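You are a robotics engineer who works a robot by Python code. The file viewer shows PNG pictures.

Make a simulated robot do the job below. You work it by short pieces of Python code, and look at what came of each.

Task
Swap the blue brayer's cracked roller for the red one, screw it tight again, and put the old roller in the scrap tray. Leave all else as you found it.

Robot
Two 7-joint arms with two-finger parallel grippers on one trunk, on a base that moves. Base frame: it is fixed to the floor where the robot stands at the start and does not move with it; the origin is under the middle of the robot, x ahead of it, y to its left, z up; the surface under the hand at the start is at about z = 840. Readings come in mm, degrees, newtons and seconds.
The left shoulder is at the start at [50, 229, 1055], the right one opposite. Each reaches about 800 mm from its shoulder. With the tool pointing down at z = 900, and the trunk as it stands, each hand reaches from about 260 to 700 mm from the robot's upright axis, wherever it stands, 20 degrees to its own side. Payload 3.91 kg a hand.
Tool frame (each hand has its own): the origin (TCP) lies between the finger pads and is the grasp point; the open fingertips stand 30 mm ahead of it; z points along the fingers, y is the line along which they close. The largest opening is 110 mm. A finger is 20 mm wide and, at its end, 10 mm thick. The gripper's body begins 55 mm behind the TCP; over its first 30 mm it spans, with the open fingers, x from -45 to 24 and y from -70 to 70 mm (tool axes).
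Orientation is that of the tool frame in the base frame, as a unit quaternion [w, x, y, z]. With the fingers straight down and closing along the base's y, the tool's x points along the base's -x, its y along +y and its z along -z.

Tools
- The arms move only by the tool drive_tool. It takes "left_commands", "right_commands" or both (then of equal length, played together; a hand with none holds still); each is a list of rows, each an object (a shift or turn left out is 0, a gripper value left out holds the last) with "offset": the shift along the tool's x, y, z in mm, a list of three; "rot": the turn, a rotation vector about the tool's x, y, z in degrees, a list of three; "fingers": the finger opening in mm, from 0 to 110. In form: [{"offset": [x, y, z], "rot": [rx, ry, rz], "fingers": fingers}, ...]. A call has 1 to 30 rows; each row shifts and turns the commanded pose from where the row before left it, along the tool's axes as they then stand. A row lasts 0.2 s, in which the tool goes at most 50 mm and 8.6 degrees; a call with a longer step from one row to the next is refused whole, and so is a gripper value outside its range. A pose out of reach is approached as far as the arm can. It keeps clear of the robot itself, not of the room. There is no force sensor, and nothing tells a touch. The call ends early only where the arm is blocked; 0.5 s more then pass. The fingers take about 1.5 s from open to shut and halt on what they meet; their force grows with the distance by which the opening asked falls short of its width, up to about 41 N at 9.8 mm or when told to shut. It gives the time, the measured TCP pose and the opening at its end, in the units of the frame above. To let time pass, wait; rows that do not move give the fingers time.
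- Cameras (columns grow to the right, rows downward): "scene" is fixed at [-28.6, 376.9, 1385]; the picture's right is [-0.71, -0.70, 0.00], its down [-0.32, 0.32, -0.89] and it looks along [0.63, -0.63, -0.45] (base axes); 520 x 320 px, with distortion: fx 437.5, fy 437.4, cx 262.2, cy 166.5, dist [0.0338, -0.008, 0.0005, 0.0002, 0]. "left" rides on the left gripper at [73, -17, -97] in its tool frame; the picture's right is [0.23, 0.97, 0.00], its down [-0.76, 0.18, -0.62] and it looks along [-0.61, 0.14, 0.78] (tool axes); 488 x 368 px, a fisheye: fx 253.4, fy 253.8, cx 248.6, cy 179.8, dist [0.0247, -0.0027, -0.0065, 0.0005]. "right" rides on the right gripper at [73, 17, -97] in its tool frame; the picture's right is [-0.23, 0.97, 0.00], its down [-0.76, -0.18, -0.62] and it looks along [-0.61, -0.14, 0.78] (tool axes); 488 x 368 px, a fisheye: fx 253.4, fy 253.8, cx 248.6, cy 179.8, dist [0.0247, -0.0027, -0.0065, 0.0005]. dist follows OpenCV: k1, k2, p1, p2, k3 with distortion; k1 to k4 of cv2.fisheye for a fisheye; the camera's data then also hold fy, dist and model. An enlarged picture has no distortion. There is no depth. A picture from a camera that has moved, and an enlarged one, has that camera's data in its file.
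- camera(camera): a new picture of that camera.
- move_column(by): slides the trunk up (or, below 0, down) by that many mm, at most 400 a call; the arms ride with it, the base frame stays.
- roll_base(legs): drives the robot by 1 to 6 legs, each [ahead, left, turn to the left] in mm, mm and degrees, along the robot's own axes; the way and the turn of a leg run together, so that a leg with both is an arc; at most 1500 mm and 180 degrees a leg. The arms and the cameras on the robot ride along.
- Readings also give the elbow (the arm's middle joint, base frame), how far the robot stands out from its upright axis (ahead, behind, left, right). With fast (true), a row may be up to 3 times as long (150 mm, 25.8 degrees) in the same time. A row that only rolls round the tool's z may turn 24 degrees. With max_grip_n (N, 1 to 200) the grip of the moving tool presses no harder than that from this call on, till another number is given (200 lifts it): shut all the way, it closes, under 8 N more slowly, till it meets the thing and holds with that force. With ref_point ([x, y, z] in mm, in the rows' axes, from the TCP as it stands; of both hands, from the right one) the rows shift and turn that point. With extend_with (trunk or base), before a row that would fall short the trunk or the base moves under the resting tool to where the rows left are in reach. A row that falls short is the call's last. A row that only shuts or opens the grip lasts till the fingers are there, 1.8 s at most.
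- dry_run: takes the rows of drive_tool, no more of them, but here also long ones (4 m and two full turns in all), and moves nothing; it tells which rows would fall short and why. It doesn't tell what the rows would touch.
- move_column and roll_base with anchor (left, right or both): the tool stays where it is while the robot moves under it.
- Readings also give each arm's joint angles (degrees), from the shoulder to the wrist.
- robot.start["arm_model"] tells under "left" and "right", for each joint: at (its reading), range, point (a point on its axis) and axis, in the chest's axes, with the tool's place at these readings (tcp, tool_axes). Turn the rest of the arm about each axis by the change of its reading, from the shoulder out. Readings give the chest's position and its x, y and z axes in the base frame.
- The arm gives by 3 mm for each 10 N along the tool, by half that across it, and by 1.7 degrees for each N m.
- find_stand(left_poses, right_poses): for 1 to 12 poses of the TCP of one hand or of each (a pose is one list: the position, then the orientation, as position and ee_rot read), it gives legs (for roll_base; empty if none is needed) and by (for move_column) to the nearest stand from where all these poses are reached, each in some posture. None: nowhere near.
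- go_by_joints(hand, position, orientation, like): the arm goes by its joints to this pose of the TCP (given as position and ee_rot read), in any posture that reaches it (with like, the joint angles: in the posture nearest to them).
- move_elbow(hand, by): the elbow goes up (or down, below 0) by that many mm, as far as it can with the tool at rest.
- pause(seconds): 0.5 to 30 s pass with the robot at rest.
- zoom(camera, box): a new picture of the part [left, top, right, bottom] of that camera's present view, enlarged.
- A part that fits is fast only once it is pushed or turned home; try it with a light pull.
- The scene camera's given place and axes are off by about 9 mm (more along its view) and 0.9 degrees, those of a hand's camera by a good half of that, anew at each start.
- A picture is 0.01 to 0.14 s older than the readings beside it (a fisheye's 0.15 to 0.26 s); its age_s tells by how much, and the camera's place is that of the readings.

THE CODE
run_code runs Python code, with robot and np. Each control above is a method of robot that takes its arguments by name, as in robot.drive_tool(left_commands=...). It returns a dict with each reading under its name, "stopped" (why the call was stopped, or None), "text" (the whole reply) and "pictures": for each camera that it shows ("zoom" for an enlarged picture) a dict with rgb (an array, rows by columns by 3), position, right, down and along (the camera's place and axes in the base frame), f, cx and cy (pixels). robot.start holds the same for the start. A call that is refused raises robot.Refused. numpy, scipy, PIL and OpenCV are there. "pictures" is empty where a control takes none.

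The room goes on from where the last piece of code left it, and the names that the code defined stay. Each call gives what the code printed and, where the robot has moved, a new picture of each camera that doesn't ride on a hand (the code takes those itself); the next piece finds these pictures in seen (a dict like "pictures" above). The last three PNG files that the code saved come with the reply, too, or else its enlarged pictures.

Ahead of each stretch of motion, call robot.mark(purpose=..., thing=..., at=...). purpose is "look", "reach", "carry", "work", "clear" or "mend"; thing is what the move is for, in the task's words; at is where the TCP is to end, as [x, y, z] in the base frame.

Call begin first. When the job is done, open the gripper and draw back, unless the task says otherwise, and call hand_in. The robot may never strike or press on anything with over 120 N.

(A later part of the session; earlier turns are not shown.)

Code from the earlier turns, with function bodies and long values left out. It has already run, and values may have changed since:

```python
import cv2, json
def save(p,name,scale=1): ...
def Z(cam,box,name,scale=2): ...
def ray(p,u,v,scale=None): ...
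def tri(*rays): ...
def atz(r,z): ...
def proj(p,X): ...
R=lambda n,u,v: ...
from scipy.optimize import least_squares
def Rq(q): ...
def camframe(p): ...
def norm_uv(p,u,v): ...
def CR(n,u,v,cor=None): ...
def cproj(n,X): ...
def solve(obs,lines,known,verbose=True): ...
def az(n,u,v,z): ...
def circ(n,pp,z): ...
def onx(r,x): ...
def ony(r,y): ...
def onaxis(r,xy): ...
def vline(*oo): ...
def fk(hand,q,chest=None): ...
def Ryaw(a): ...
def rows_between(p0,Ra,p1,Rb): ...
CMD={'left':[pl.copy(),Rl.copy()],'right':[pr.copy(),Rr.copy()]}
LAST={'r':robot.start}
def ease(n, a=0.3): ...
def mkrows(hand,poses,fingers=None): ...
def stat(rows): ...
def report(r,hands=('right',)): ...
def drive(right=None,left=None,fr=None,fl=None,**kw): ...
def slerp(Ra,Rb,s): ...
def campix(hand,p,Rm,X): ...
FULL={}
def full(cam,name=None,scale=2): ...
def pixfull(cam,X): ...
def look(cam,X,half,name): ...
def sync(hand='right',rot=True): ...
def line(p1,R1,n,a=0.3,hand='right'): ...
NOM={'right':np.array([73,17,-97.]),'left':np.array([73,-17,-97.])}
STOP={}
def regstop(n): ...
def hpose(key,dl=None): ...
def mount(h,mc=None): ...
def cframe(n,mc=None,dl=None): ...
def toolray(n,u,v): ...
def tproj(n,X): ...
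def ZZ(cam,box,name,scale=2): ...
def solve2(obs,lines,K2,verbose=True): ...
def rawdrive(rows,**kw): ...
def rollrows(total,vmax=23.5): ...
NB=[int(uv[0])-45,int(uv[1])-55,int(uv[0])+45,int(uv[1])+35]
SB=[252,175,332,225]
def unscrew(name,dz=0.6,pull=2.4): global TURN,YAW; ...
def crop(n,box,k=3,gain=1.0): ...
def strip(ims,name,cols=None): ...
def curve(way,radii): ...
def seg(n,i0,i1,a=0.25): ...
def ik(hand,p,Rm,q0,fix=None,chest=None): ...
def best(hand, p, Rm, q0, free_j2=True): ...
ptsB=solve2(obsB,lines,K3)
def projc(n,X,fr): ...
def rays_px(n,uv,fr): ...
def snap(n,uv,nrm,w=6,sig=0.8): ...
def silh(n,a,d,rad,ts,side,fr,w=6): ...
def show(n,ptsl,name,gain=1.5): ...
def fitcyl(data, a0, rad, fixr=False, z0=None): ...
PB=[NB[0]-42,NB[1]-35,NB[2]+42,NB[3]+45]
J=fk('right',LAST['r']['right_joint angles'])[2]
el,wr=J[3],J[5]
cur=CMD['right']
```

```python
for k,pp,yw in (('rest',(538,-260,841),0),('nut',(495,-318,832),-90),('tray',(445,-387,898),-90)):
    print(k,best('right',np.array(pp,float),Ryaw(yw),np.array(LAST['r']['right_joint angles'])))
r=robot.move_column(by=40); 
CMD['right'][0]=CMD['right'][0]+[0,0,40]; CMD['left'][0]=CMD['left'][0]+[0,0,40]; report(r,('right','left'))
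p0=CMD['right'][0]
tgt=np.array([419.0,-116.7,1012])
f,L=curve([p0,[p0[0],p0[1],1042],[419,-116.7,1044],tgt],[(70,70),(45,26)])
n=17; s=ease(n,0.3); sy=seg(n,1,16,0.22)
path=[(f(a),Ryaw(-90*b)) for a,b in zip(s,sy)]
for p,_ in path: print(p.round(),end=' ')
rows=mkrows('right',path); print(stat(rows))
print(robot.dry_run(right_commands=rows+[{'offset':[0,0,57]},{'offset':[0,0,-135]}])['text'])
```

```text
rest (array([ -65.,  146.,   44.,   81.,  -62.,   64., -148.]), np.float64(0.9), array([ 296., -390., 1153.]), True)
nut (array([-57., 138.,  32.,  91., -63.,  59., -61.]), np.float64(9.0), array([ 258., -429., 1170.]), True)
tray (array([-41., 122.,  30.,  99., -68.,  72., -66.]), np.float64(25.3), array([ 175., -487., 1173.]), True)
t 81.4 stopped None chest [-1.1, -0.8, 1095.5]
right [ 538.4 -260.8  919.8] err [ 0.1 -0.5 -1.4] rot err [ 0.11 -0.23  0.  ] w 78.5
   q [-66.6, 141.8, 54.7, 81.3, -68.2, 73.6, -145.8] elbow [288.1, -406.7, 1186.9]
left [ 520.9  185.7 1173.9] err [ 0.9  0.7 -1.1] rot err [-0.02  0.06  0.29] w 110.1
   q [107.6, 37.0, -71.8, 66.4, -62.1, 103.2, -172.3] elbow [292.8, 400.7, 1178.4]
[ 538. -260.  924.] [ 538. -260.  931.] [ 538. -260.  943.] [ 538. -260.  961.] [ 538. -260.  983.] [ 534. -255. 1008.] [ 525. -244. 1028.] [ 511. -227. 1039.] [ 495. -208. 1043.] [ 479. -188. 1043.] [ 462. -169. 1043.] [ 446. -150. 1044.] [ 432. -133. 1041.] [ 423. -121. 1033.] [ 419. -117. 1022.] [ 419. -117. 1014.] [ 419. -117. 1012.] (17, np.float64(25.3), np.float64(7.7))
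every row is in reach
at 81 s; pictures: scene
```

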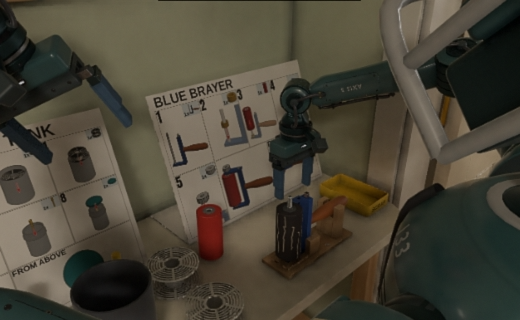

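```python
tgt=np.array([418.9,-116.7,955])
f,L=curve([p0,[p0[0],p0[1],1044],[418.9,-116.7,1046],tgt],[(70,70),(35,35)])
n=21; s=ease(n,0.3); sy=seg(n,1,16,0.22)
path=[(f(a),Ryaw(-90*b)) for a,b in zip(s,sy)]
for (p,_),b in zip(path[10:],sy[10:]): print(p.round(),round(-90*b),end='; ')
print(stat(mkrows('right',path)))
robot.mark(purpose='reach',thing='cracked roller',at=list(map(float,tgt)))
r=drive(right=path,fr=[None]*8+[75,72,69,66]+[None]*(n-12)); YAW=-90
OB=[NB[0]-45,NB[1]-50,NB[2]+45,NB[3]+75]
ZZ('right',OB,'o1'); ZZ('scene',SB,'so1'); print(hpose(STOP['o1'])[0])
```

```text
[ 477. -186. 1045.] -64; [ 461. -168. 1045.] -72; [ 445. -149. 1046.] -80; [ 430. -130. 1043.] -85; [ 420. -118. 1025.] -89; [ 419. -117. 1004.] -90; [ 419. -117.  986.] -90; [ 419. -117.  973.] -90; [ 419. -117.  963.] -90; [ 419. -117.  957.] -90; [ 419. -117.  955.] -90; (21, np.float64(24.5), np.float64(7.7))
t 86.0 stopped None chest [-1.3, -0.8, 1095.0]
right [ 418.3 -116.9  953.1] err [-0.6 -0.2 -1.9] rot err [-0.08 -0.08  0.32] w 66.2
   q [-64.0, 146.8, 67.8, 108.7, -71.5, 76.8, -21.2] elbow [296.4, -383.7, 1207.2]
[ 417.89 -116.56  953.17]
at 86 s; pictures: scene, o1.png, so1.png
```

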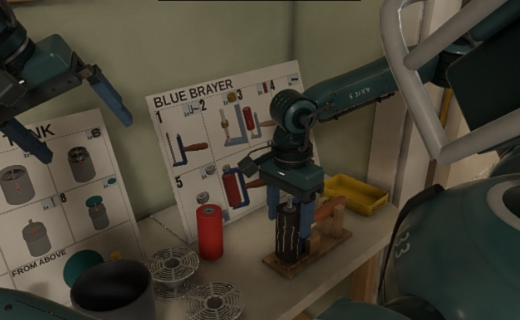

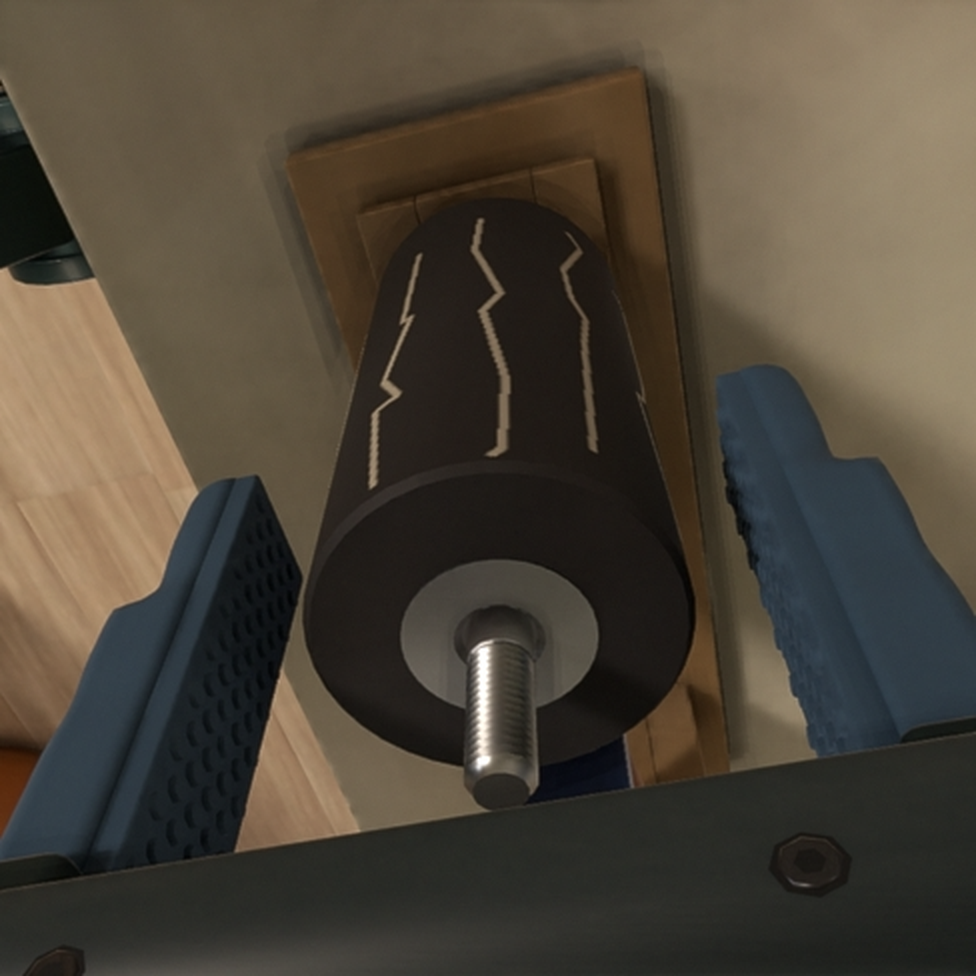

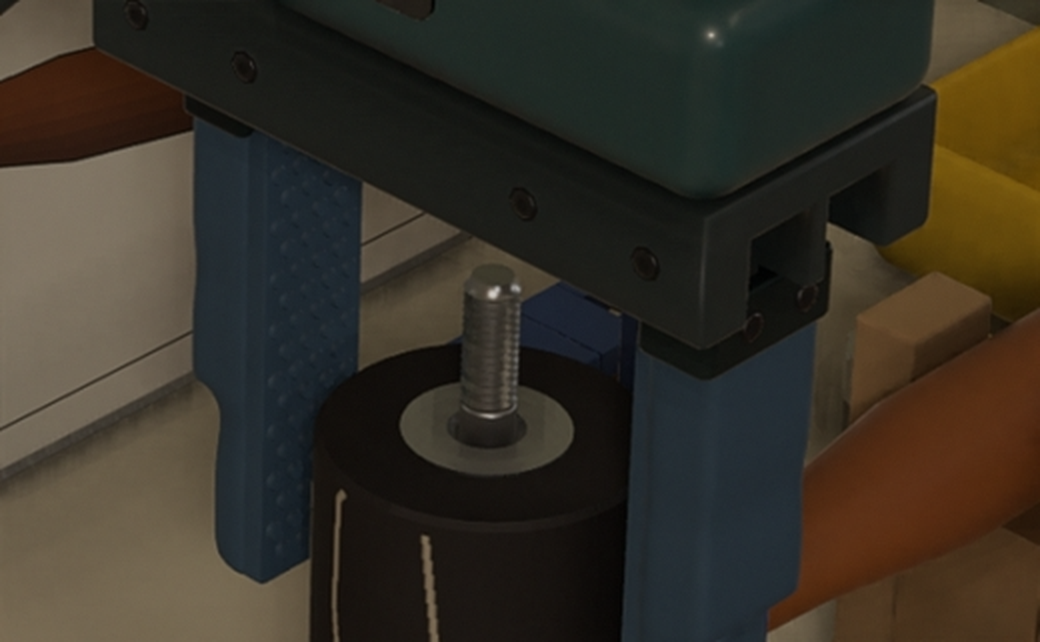

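```python
def circpts(n,c,nrm,rad,angs,fr,w=5):
    nrm=np.array(nrm,float)/np.linalg.norm(nrm); e1=np.array([1.,0,0]); e1-=nrm*(e1@nrm); e1/=np.linalg.norm(e1); e2=np.cross(nrm,e1)
    a=np.radians(np.array(angs,float)); g=lambda a:np.array(c)+rad*(np.outer(np.cos(a),e1)+np.outer(np.sin(a),e2))
    uv=projc(n,g(a),fr); tg=projc(n,g(a+0.01),fr)-uv; tg/=np.linalg.norm(tg,axis=1)[:,None]
    return snap(n,uv,np.c_[-tg[:,1],tg[:,0]],w)[0]
def fitcirc(n,uv,c0,rad,fr,nrm=(0,0,1),fixz=False):
    d=rays_px(n,uv,fr); o=fr[0]; nrm=np.array(nrm,float)
    def f(x):
        c=np.array([x[0],x[1],c0[2] if fixz else x[2]]); X=o+d*(((c-o)@nrm)/(d@nrm))[:,None]
        return np.linalg.norm(X-c,axis=1)-(x[2] if fixz else rad)
    s=least_squares(f,[c0[0],c0[1],rad if fixz else c0[2]],loss='soft_l1',f_scale=0.1)
    return s.x,round(float(np.median(np.abs(s.fun))),3)
fr=mount('right'); c0=atz(toolray('o1',499,634),-6.5); print(c0,atz(toolray('o1',501,791),-31.7))
uv=circpts('o1',c0,[0,0,1],11.9,np.arange(-140,141,10),fr,w=4)
print(fitcirc('o1',uv,c0,11.95,fr),fitcirc('o1',uv,c0,11.95,fr,fixz=True))
ll=[silh('o1',c0,[0,0,1],23.9,np.linspace(5,85,25),sd,fr,w=4) for sd in (-1,1)]
print(fitcyl([(fr[0],rays_px('o1',u_,fr)) for u_ in ll],c0,23.9,fixr=True))
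show('o1',[uv]+ll,'a.png')
p,Rm=hpose(STOP['o1']); print(cproj('so1',p+Rm@np.array([9.7,33.9,30])))
```

```text
[ 0.16  0.34 -6.5 ] [ -0.43   0.25 -31.7 ]
(array([ 0.3 ,  0.38, -7.98]), 0.023) (array([-0.86,  0.11, 12.13]), 0.024)
(array([-0.48,  0.07]), array([0.04, 0.22]), np.float64(23.9), 0.023)
[266.47 590.15]
at 86 s; pictures: a.png
```

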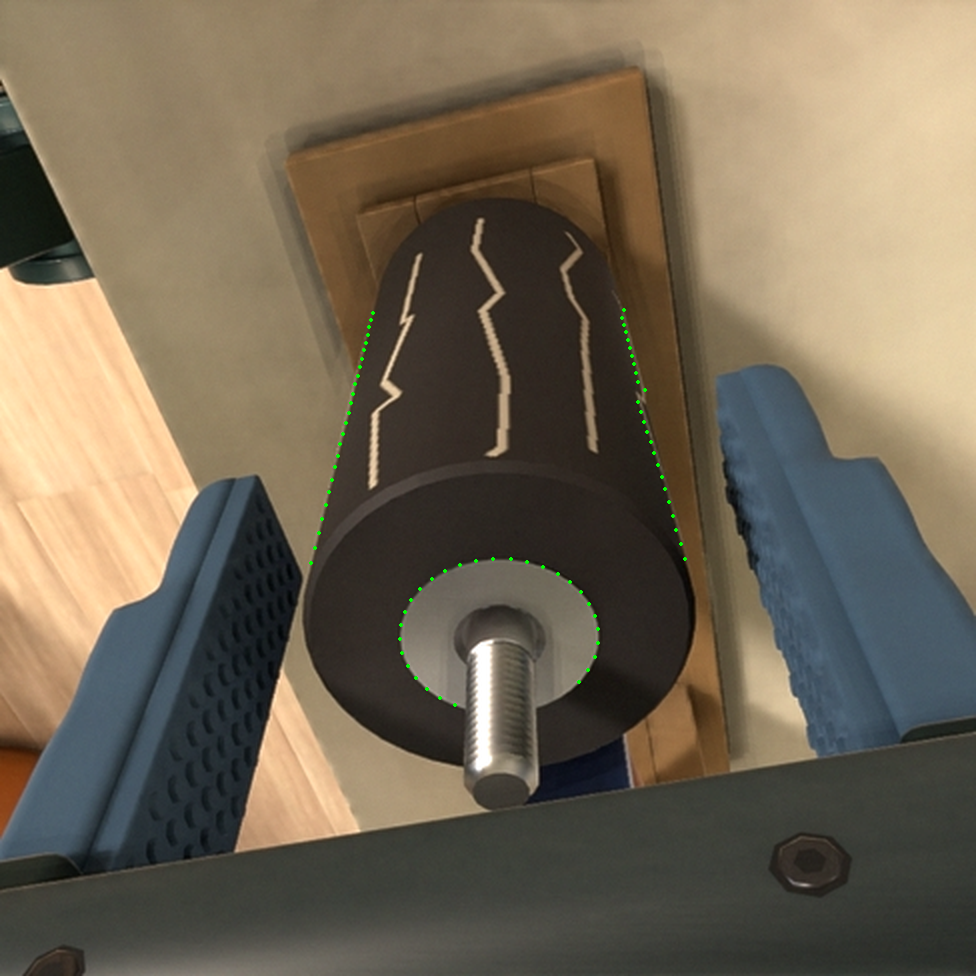

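```python
r=rawdrive([{'fingers':0}],max_grip_n=30)
ZZ('right',OB,'o2')
robot.mark(purpose='carry',thing='cracked roller (to the scrap tray)',at=[445,-387,938])
r=rawdrive([{'offset':[0,0,-d]} for d in (2,5,8,9,9,8,5,2)])
ZZ('right',OB,'o3'); look('scene',[419,-125,915],62,'so3')
```

```text
t 87.5 stopped None chest [-1.3, -0.8, 1095.0]
right [ 418.4 -116.9  953.1] err [-0.5 -0.2 -1.9] rot err [-0.08  0.08  0.32] w 48.0
   q [-64.0, 146.8, 67.7, 108.6, -71.4, 76.8, -21.3] elbow [296.4, -383.7, 1207.2]
t 89.4 stopped None chest [-1.2, -0.8, 1095.0]
right [ 419.6 -115.8 1001.6] err [ 0.7  0.9 -1.4] rot err [-0.08  0.08  0.32] w 48.0
   q [-58.9, 146.7, 69.9, 106.5, -65.8, 81.4, -23.6] elbow [282.8, -383.5, 1228.6]
at 89 s; pictures: scene, o2.png, o3.png, so3.png
```

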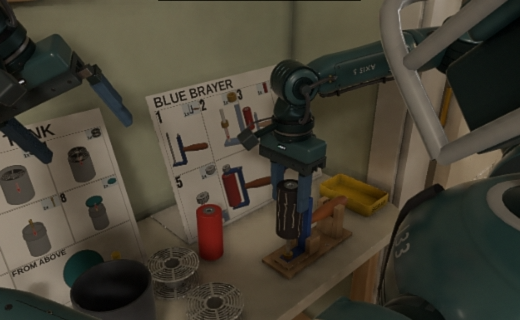

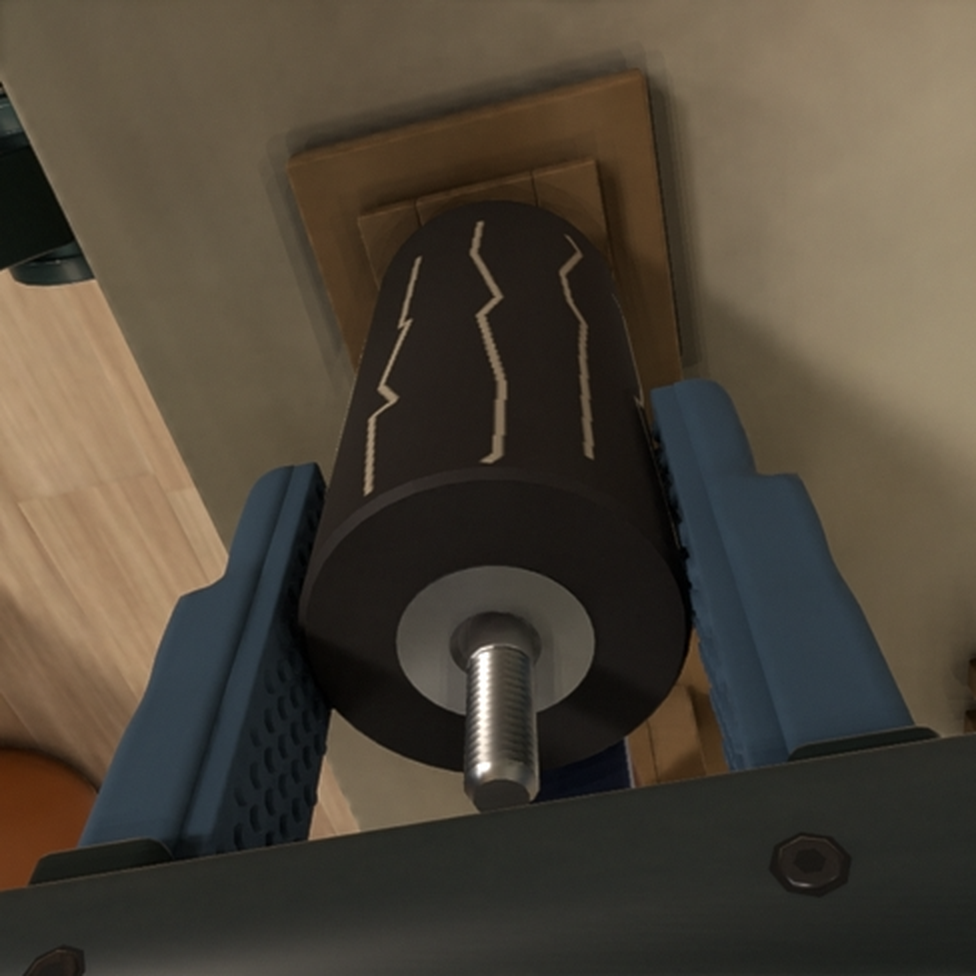

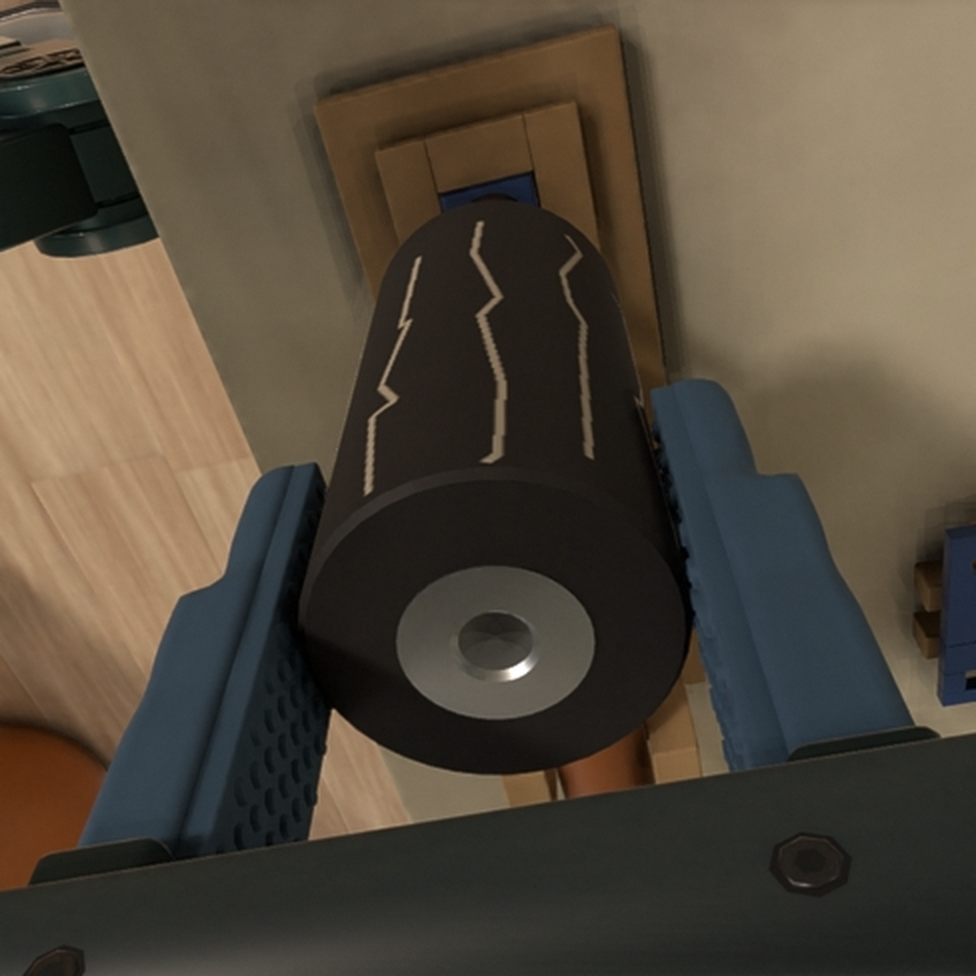

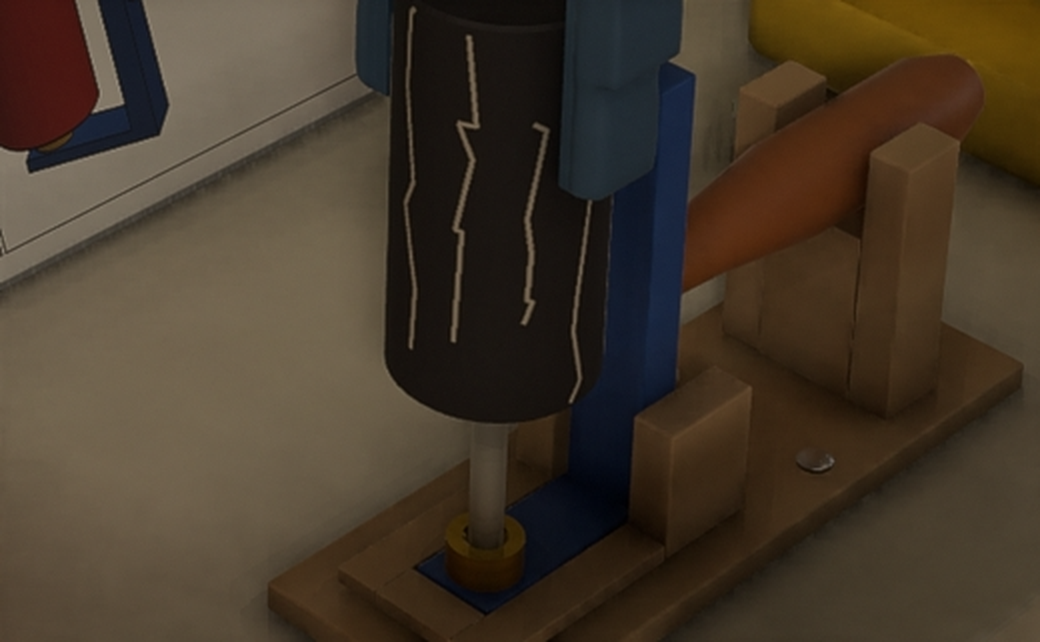

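```python
r=drive(right=line(CMD['right'][0]+[0,0,88],Ryaw(-90),9,0.35))
ZZ('right',OB,'o4'); ZZ('scene',[252,160,332,210],'so4')
p0=CMD['right'][0]
TRAYP=np.array([446,-387.5,941])
f,L=curve([p0,[446,-387.5,1093],TRAYP],[(70,75)])
n=22
pathR=[(f(a),Ryaw(-90)) for a in ease(n,0.33)]
pl0,Rl0=CMD['left']; REDH=np.array([540.6,-29.5,988])
fL,LL=curve([pl0,[540.6,-29.5,1120],REDH],[(140,100)])
pathL=[(fL(a),slerp(Rl0,Ryaw(90),b)) for a,b in zip(seg(n,3,n,0.35),seg(n,0,n-1,0.2))]
rowsR,rowsL=mkrows('right',pathR),mkrows('left',pathL)
print(stat(rowsR),stat(rowsL),robot.dry_run(right_commands=rowsR,left_commands=rowsL)['text'])
for a,b in zip(pathR,pathL): print(a[0].round(),b[0].round(),(b[0]+b[1]@NOM['left']).round())
```

```text
t 91.5 stopped None chest [0.4, -0.1, 1094.3]
right [ 419.8 -117.3 1090.6] err [ 0.9 -0.6 -0.4] rot err [-0.08 -0.08  0.32] w 48.0
   q [-61.3, 146.8, 87.4, 98.7, -64.2, 99.2, -23.2] elbow [288.9, -382.2, 1220.0]
(22, np.float64(26.9), np.float64(0.0)) (22, np.float64(26.0), np.float64(7.6)) every row is in reach
[ 419. -119. 1091.] [ 520.  185. 1175.] [ 450.  257. 1245.]
[ 420. -124. 1091.] [ 520.  185. 1175.] [ 447.  253. 1247.]
[ 421. -133. 1091.] [ 520.  185. 1175.] [ 444.  246. 1249.]
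[ 422. -146. 1091.] [ 520.  183. 1175.] [ 440.  235. 1251.]
[ 424. -163. 1091.] [ 521.  177. 1173.] [ 438.  218. 1254.]
[ 426. -183. 1091.] [ 522.  168. 1171.] [ 437.  196. 1255.]
[ 428. -207. 1092.] [ 523.  155. 1167.] [ 438.  171. 1255.]
[ 431. -234. 1092.] [ 525.  138. 1163.] [ 442.  142. 1253.]
[ 433. -261. 1092.] [ 527.  117. 1158.] [ 447.  109. 1251.]
[ 436. -287. 1092.] [ 529.   92. 1151.] [ 454.   73. 1246.]
[ 439. -314. 1092.] [ 531.   68. 1143.] [ 463.   38. 1240.]
[ 441. -341. 1090.] [ 534.   44. 1132.] [ 473.    4. 1231.]
[ 444. -365. 1079.] [ 536.   22. 1119.] [ 484.  -27. 1219.]
[ 445. -381. 1058.] [ 538.    2. 1102.] [ 496.  -54. 1202.]
[ 446. -387. 1032.] [ 539.  -13. 1081.] [ 509.  -76. 1182.]
[ 446. -388. 1008.] [ 540.  -24. 1058.] [ 521.  -91. 1159.]
[ 446. -388.  987.] [ 540.  -28. 1037.] [ 534.  -99. 1137.]
[ 446. -388.  971.] [ 541.  -30. 1019.] [ 544. -102. 1118.]
[ 446. -388.  958.] [ 541.  -30. 1006.] [ 552. -103. 1103.]
[ 446. -388.  948.] [541. -30. 996.] [ 556. -103. 1093.]
[ 446. -388.  943.] [541. -30. 990.] [ 558. -102. 1087.]
[ 446. -388.  941.] [541. -30. 988.] [ 558. -102. 1085.]
at 92 s; pictures: scene, o4.png, so4.png
```

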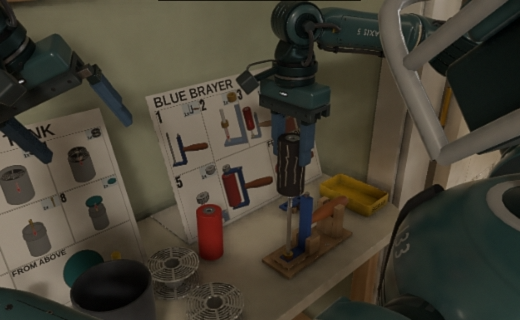

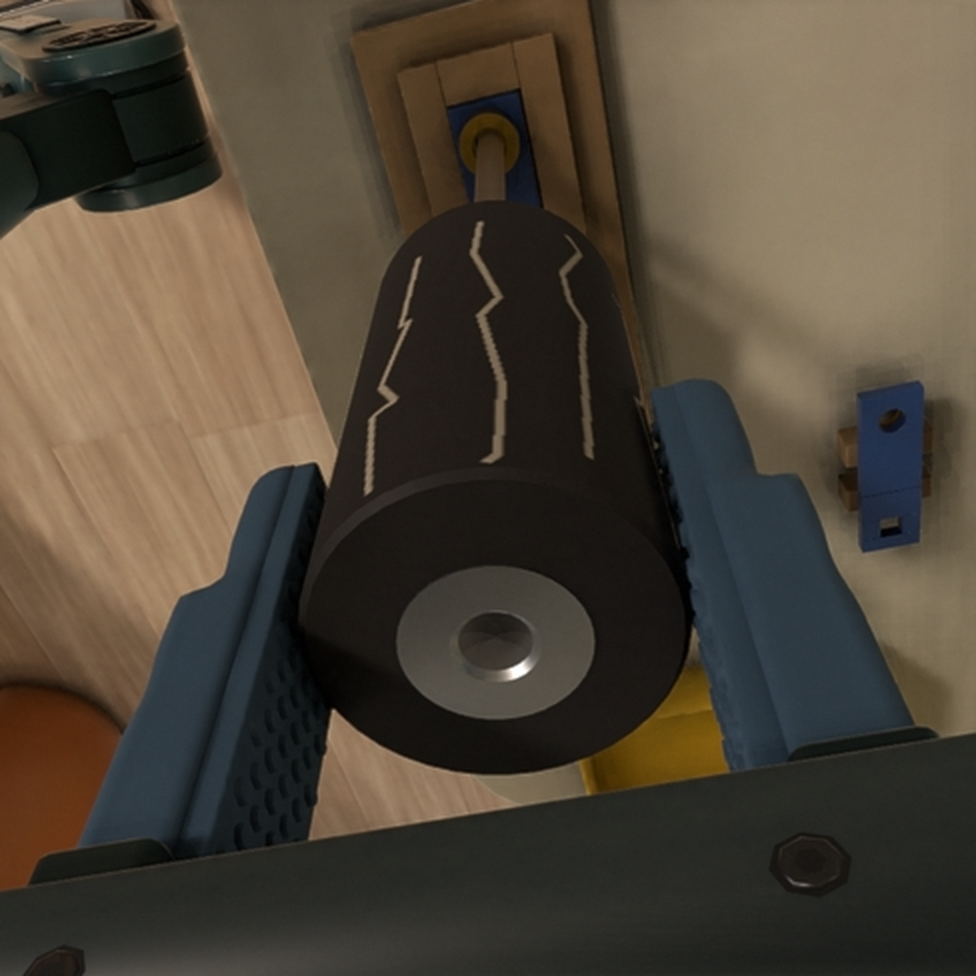

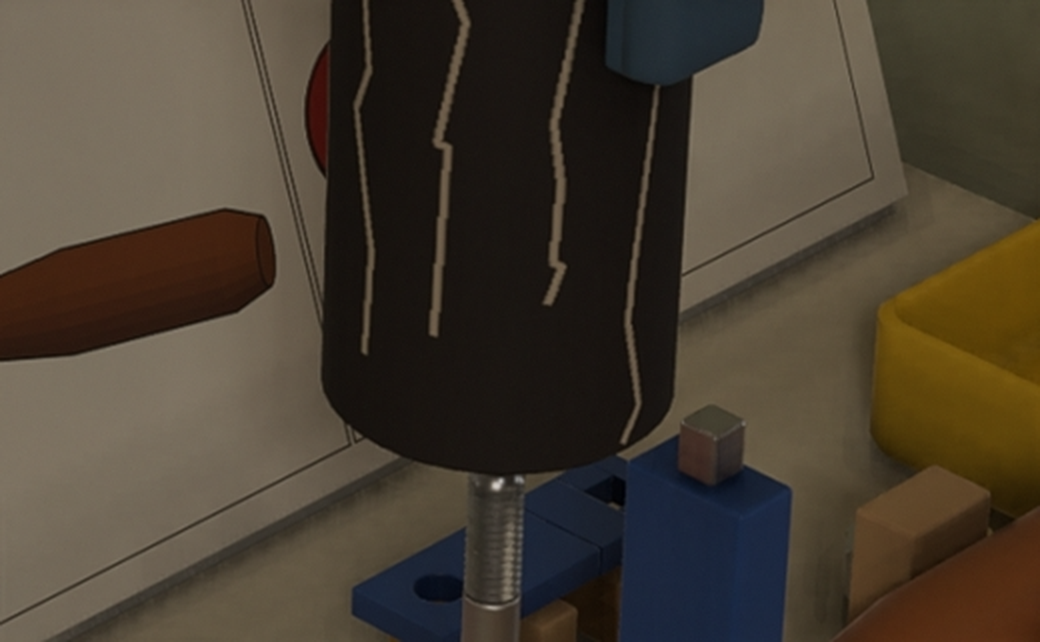

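```python
robot.mark(purpose='carry',thing='cracked roller (to the scrap tray)',at=[446,-387.5,937])
r=drive(right=pathR,left=pathL,fl=[None]*4+list(np.linspace(106,68,10))+[None]*(n-14))
ZZ('right',OB,'o5'); ZZ('scene',[310,150,410,230],'so5')
look('left',[540.6,-29.5,925],75,'d1')
```

```text
t 96.3 stopped None chest [0.3, 0.0, 1094.0]
right [ 447.2 -389.   940.4] err [ 1.2 -1.5 -0.6] rot err [-0.08 -0.08  0.32] w 48.0
   q [-48.4, 116.6, 42.3, 98.4, -74.0, 78.8, -64.3] elbow [172.1, -503.5, 1182.3]
left [541.6 -28.3 987.1] err [ 1.   1.2 -0.9] rot err [-0.08 -0.24  0.  ] w 67.6
   q [104.8, -0.9, -100.2, 54.7, -72.2, 90.1, -35.7] elbow [348.9, 203.8, 1171.6]
at 96 s; pictures: scene, o5.png, so5.png, d1.png
```

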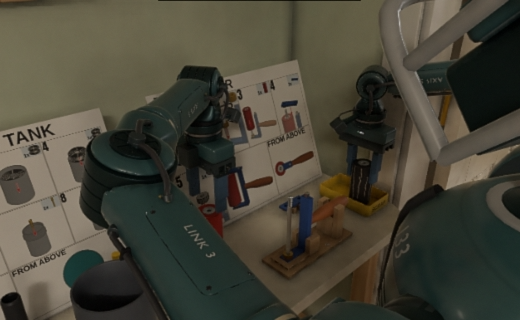

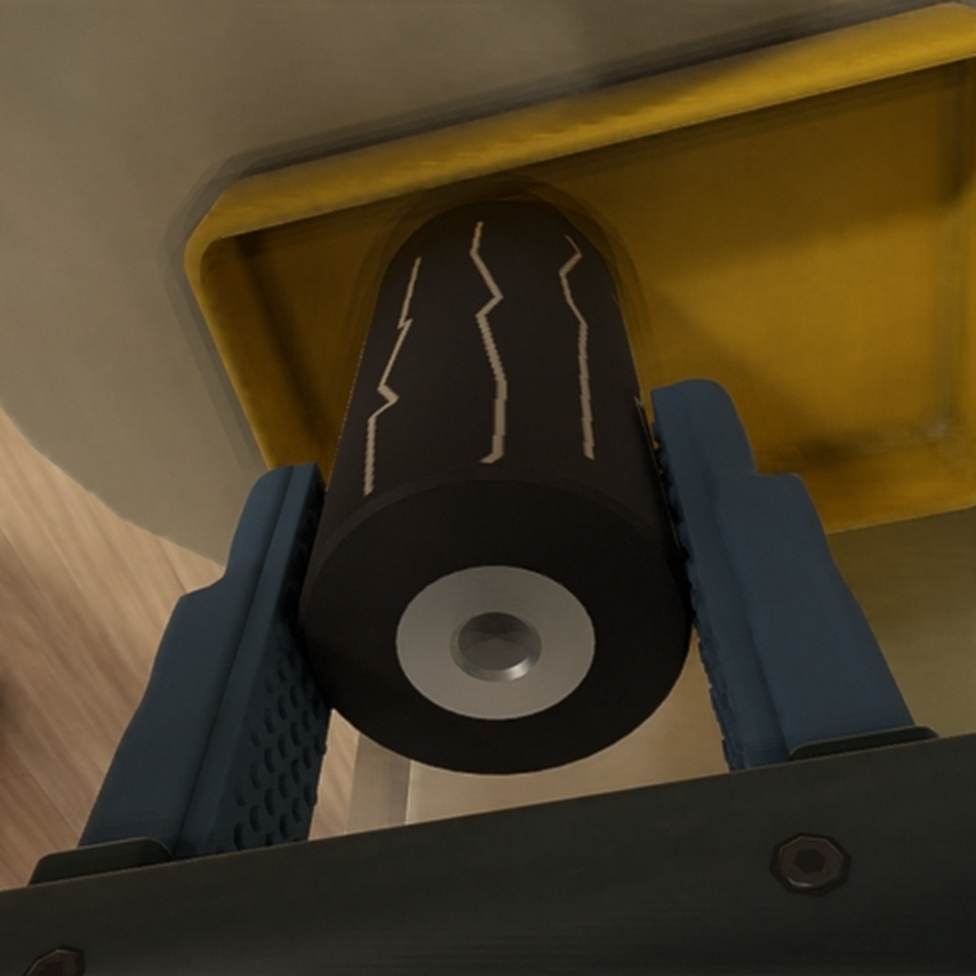

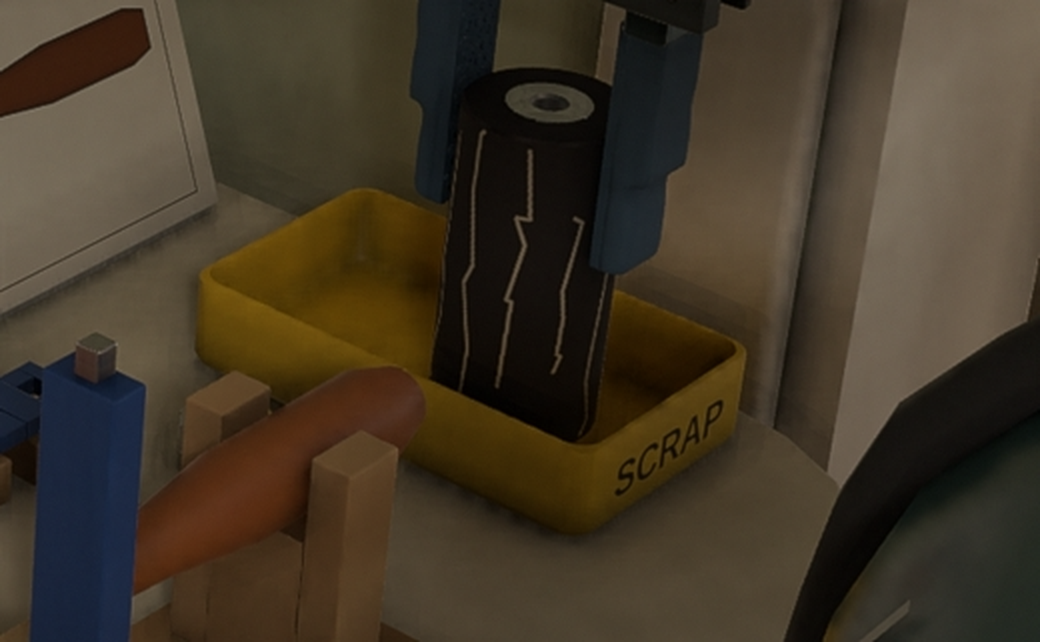

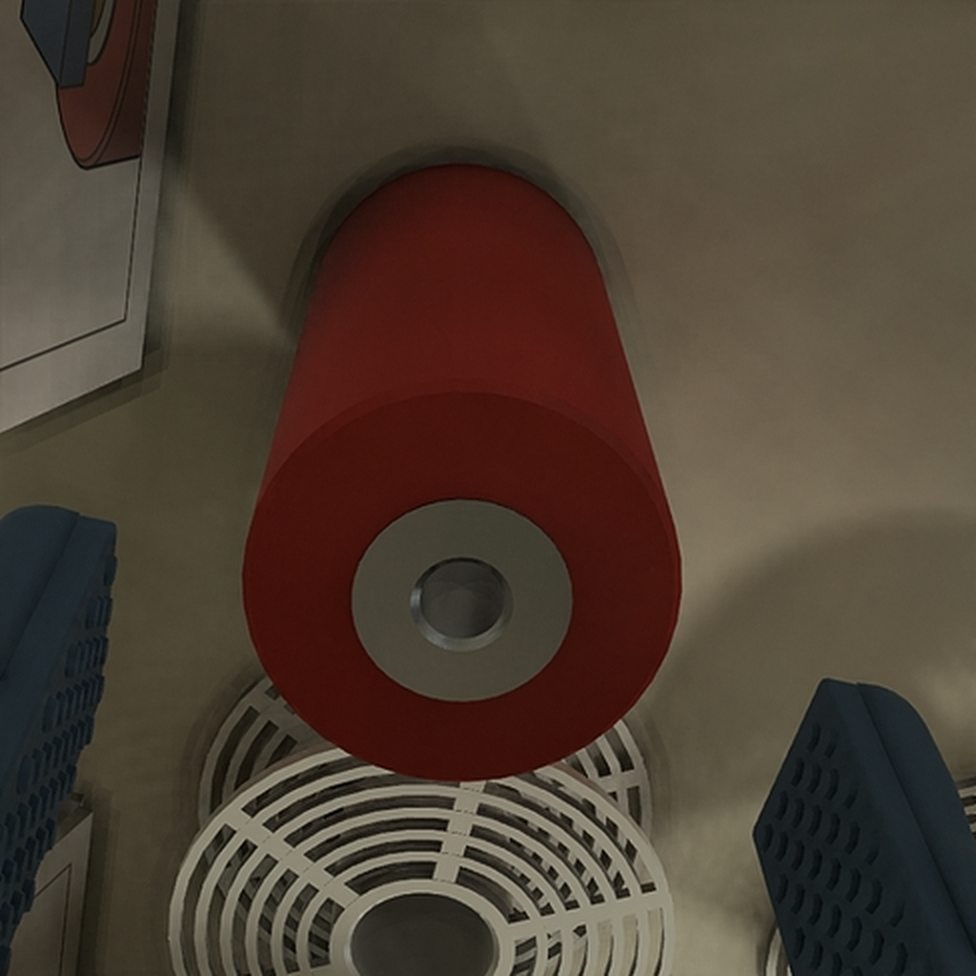

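```python
def rollerfit(n,guess_uv,zguess,hand,tmax=85,angs=np.arange(-180,180,10),w=4):
    fr=mount(hand); c0=atz(toolray(n,*guess_uv),zguess)
    for it in range(2):
        uv=circpts(n,c0,[0,0,1],12,angs,fr,w=w+2-2*it); c1,q=fitcirc(n,uv,c0,12.05,fr,fixz=True); c0=np.array([c1[0],c1[1],zguess])
    c2,q2=fitcirc(n,uv,c0,12.0,fr)
    ll=[silh(n,c0,[0,0,1],23.9,np.linspace(8,tmax,25),sd,fr,w=w) for sd in (-1,1)]
    cy=fitcyl([(fr[0],rays_px(n,u_,fr)) for u_ in ll],c0,23.9,fixr=True)
    show(n,[uv]+ll,'a.png'); print('hub at z guess',c1,q,'hub free z',c2,q2,'outline',cy)
    return c0,c2,cy
p,Rm=hpose(STOP['d1']); print(p,Rm.T@(ptsB['red']-p))
rollerfit('d1',(462,602),47,'left')
```

```text
[542.1  -27.99 987.86] [ 1.28  1.57 47.31]
hub at z guess [ 0.79  0.31 11.91] 0.005 hub free z [ 0.27  0.45 48.05] 0.005 outline (array([0.47, 0.41]), array([-0.08,  0.22]), np.float64(23.9), 0.015)
at 96 s; pictures: a.png
```

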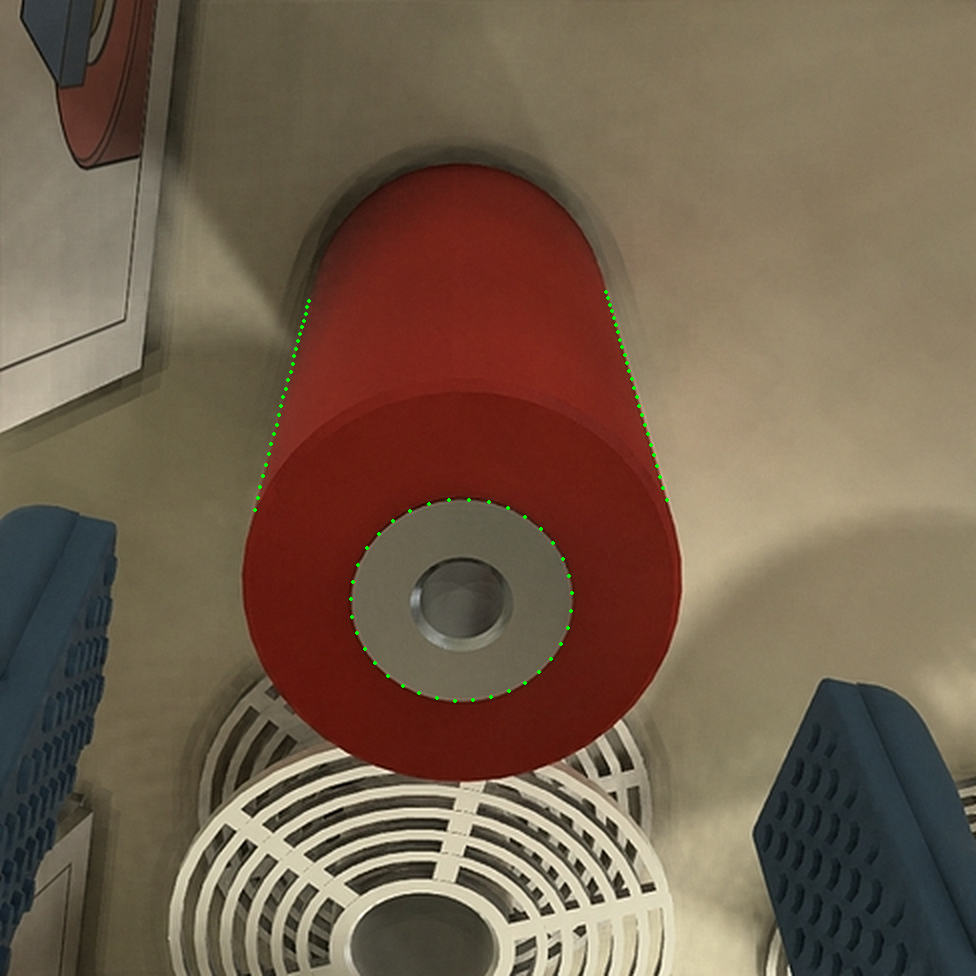

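```python
robot.mark(purpose='reach',thing='red roller',at=[540.8,-29.5,934])
n=6
L1=CMD['left'][0]+Ryaw(90)@np.array([0.4,0.4,54])
r=drive(right=line(CMD['right'][0]+[0,0,-5],Ryaw(-90),n),left=line(L1,Ryaw(90),n,hand='left'))
full('left'); t,Mc=mount('left'); c=Mc.T@(np.array([0,0,22.])-t); p=FULL['left']
K=np.array([[p['f'],0,p['cx']],[0,p['fy'],p['cy']],[0,0,1]])
uv=cv2.fisheye.distortPoints(np.array([[c[:2]/c[2]]]),K,np.array(p['dist']))[0,0]
LB=[int(uv[0])-90,int(uv[1])-105,int(uv[0])+90,int(uv[1])+110]
ZZ('left',LB,'d2'); ZZ('right',OB,'o6')
u0=tproj('d2',[0,0,-6.2]); rollerfit('d2',u0,-6.2,'left')
```

```text
t 97.8 stopped None chest [0.2, 0.2, 1094.1]
right [ 447.6 -387.4  936.3] err [1.6 0.1 0.3] rot err [ 0.08 -0.08  0.32] w 48.0
   q [-49.0, 116.7, 42.1, 98.4, -74.2, 78.0, -64.4] elbow [175.7, -499.3, 1184.2]
left [541.3 -29.3 933.1] err [ 1.1  0.6 -0.9] rot err [-0.16 -0.32 -0.16] w 67.6
   q [99.9, -0.4, -102.4, 57.0, -75.0, 84.9, -34.4] elbow [357.3, 207.5, 1141.6]
hub at z guess [ 1.72  0.2  11.77] 0.015 hub free z [ 0.39  0.55 -4.47] 0.015 outline (array([0.67, 0.47]), array([-0.15,  0.24]), np.float64(23.9), 0.01)
at 98 s; pictures: scene, d2.png, o6.png, a.png
```

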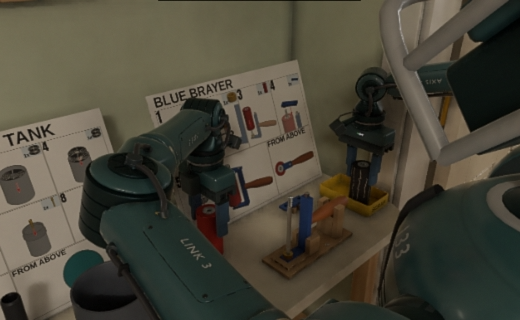

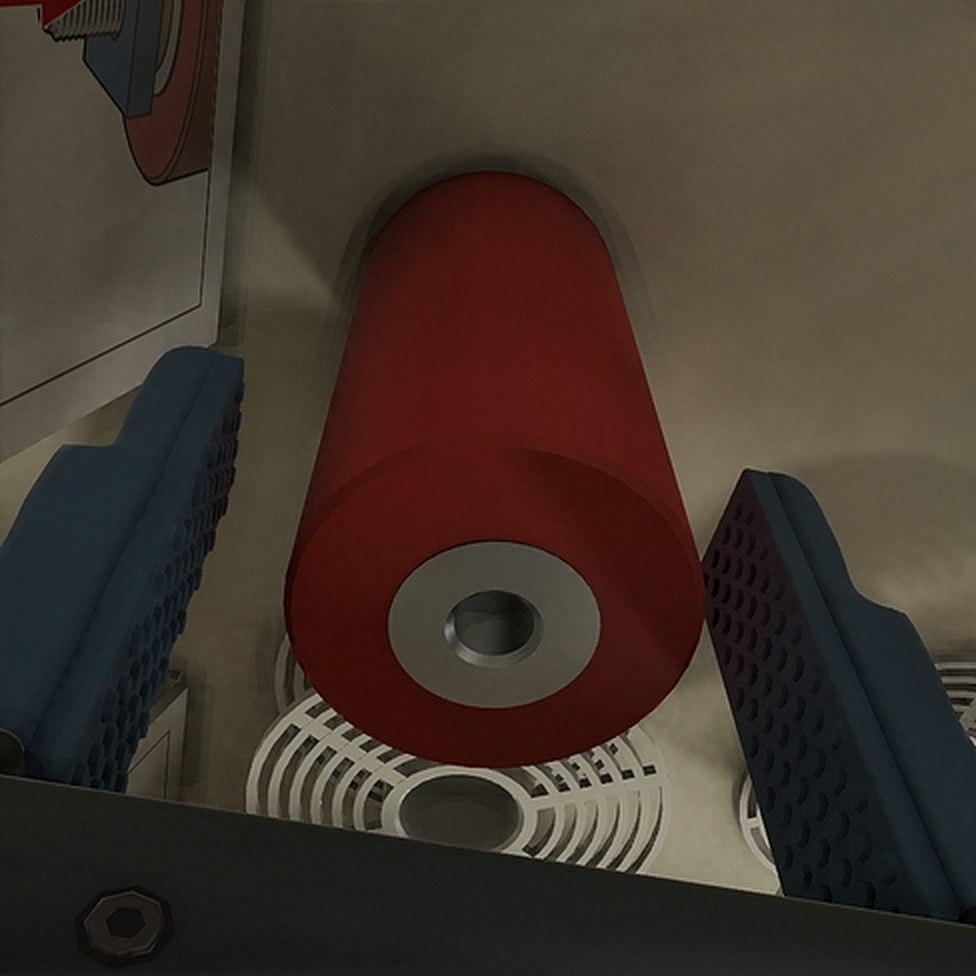

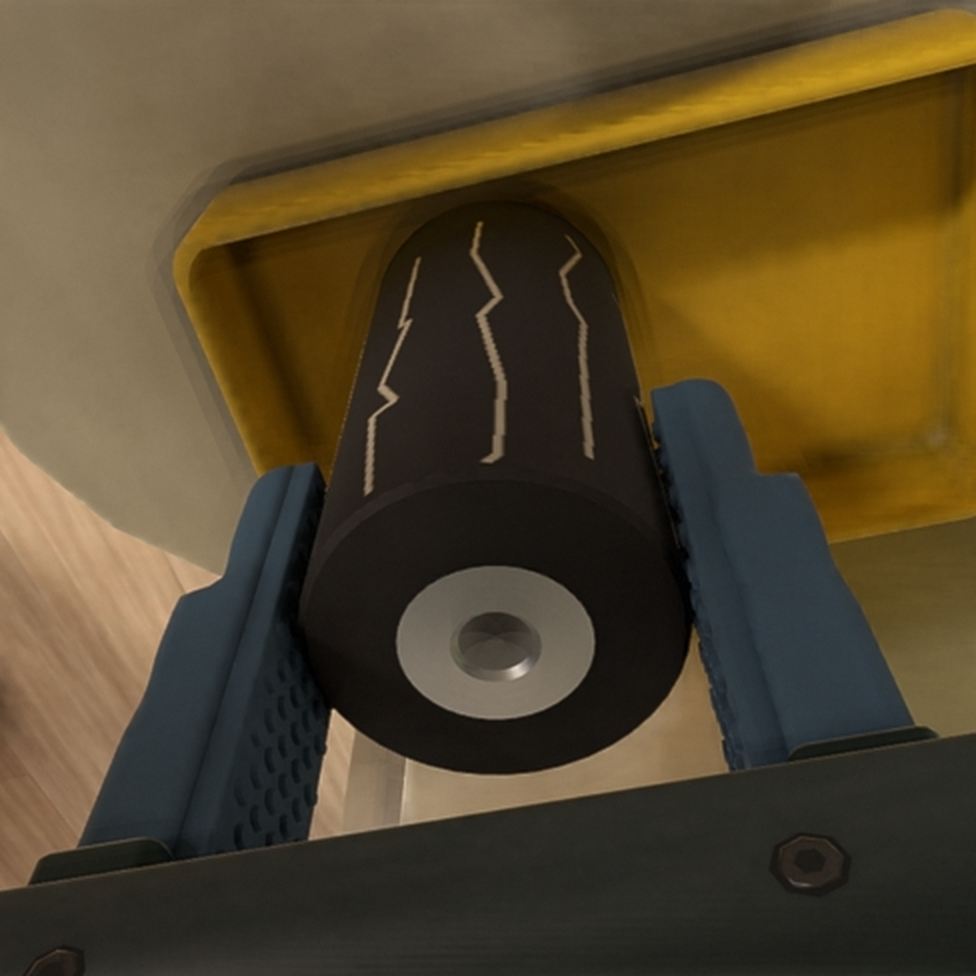

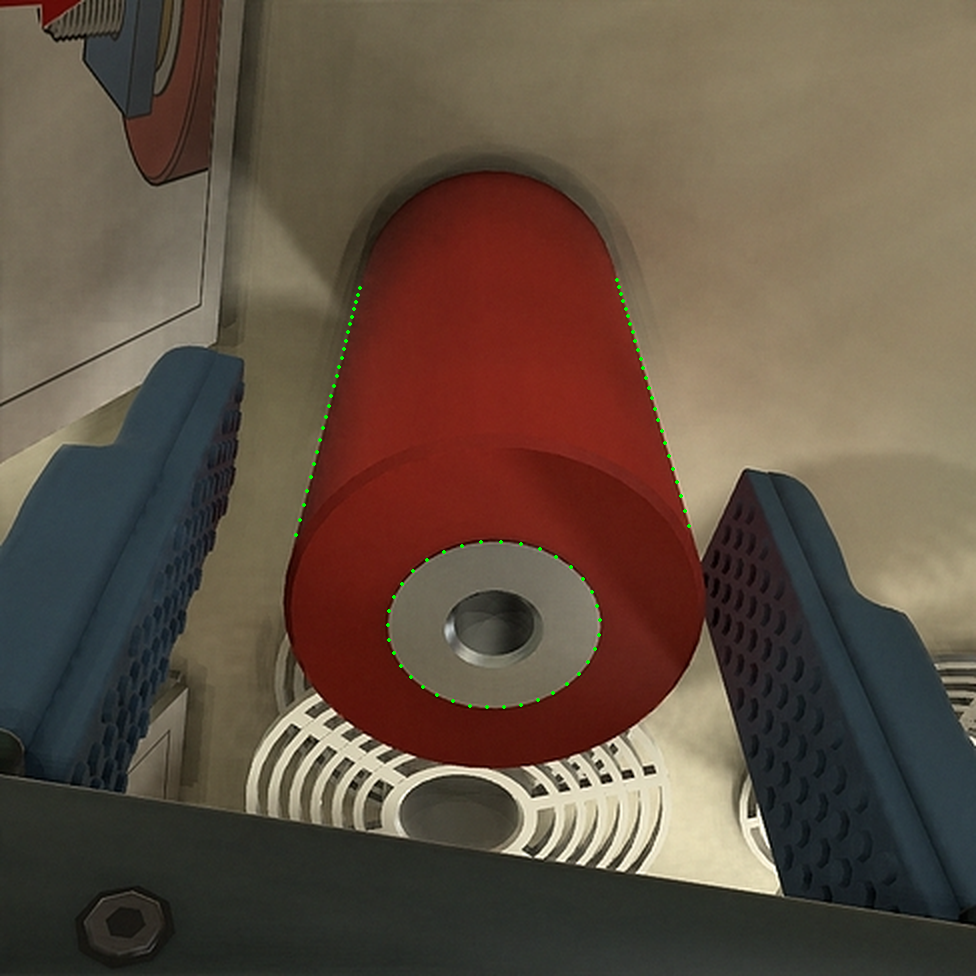

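```python
robot.mark(purpose='clear',thing='cracked roller (let go in the scrap tray); the left hand grips the red roller',at=[446,-387.5,1010])
r=robot.drive_tool(right_commands=[{'fingers':66}],left_commands=[{'fingers':0}],max_grip_n=30); report(r,('right','left'))
ZZ('right',OB,'o7'); ZZ('left',LB,'d3')
RIN=rollerfit('d3',tproj('d3',[0.6,0,-4.8]),-4.8,'left')
```

```text
t 99.2 stopped None chest [0.2, 0.0, 1094.1]
right [ 446.4 -387.7  932.6] err [ 0.4 -0.2 -3.4] rot err [ 0.   -0.16  0.32] w 66.0
   q [-49.1, 116.6, 42.0, 98.5, -74.3, 77.7, -64.3] elbow [175.7, -499.3, 1184.2]
left [541.3 -29.5 933.1] err [ 1.1  0.4 -0.9] rot err [-0.08  0.08 -0.16] w 47.6
   q [99.9, -0.5, -102.4, 56.7, -74.9, 85.1, -34.6] elbow [355.5, 206.2, 1143.4]
hub at z guess [-0.14  0.2  12.18] 0.012 hub free z [ 0.93 -0.07 -6.17] 0.012 outline (array([0.79, 0.15]), array([ 0.09, -0.09]), np.float64(23.9), 0.015)
at 99 s; pictures: scene, o7.png, d3.png, a.png
```

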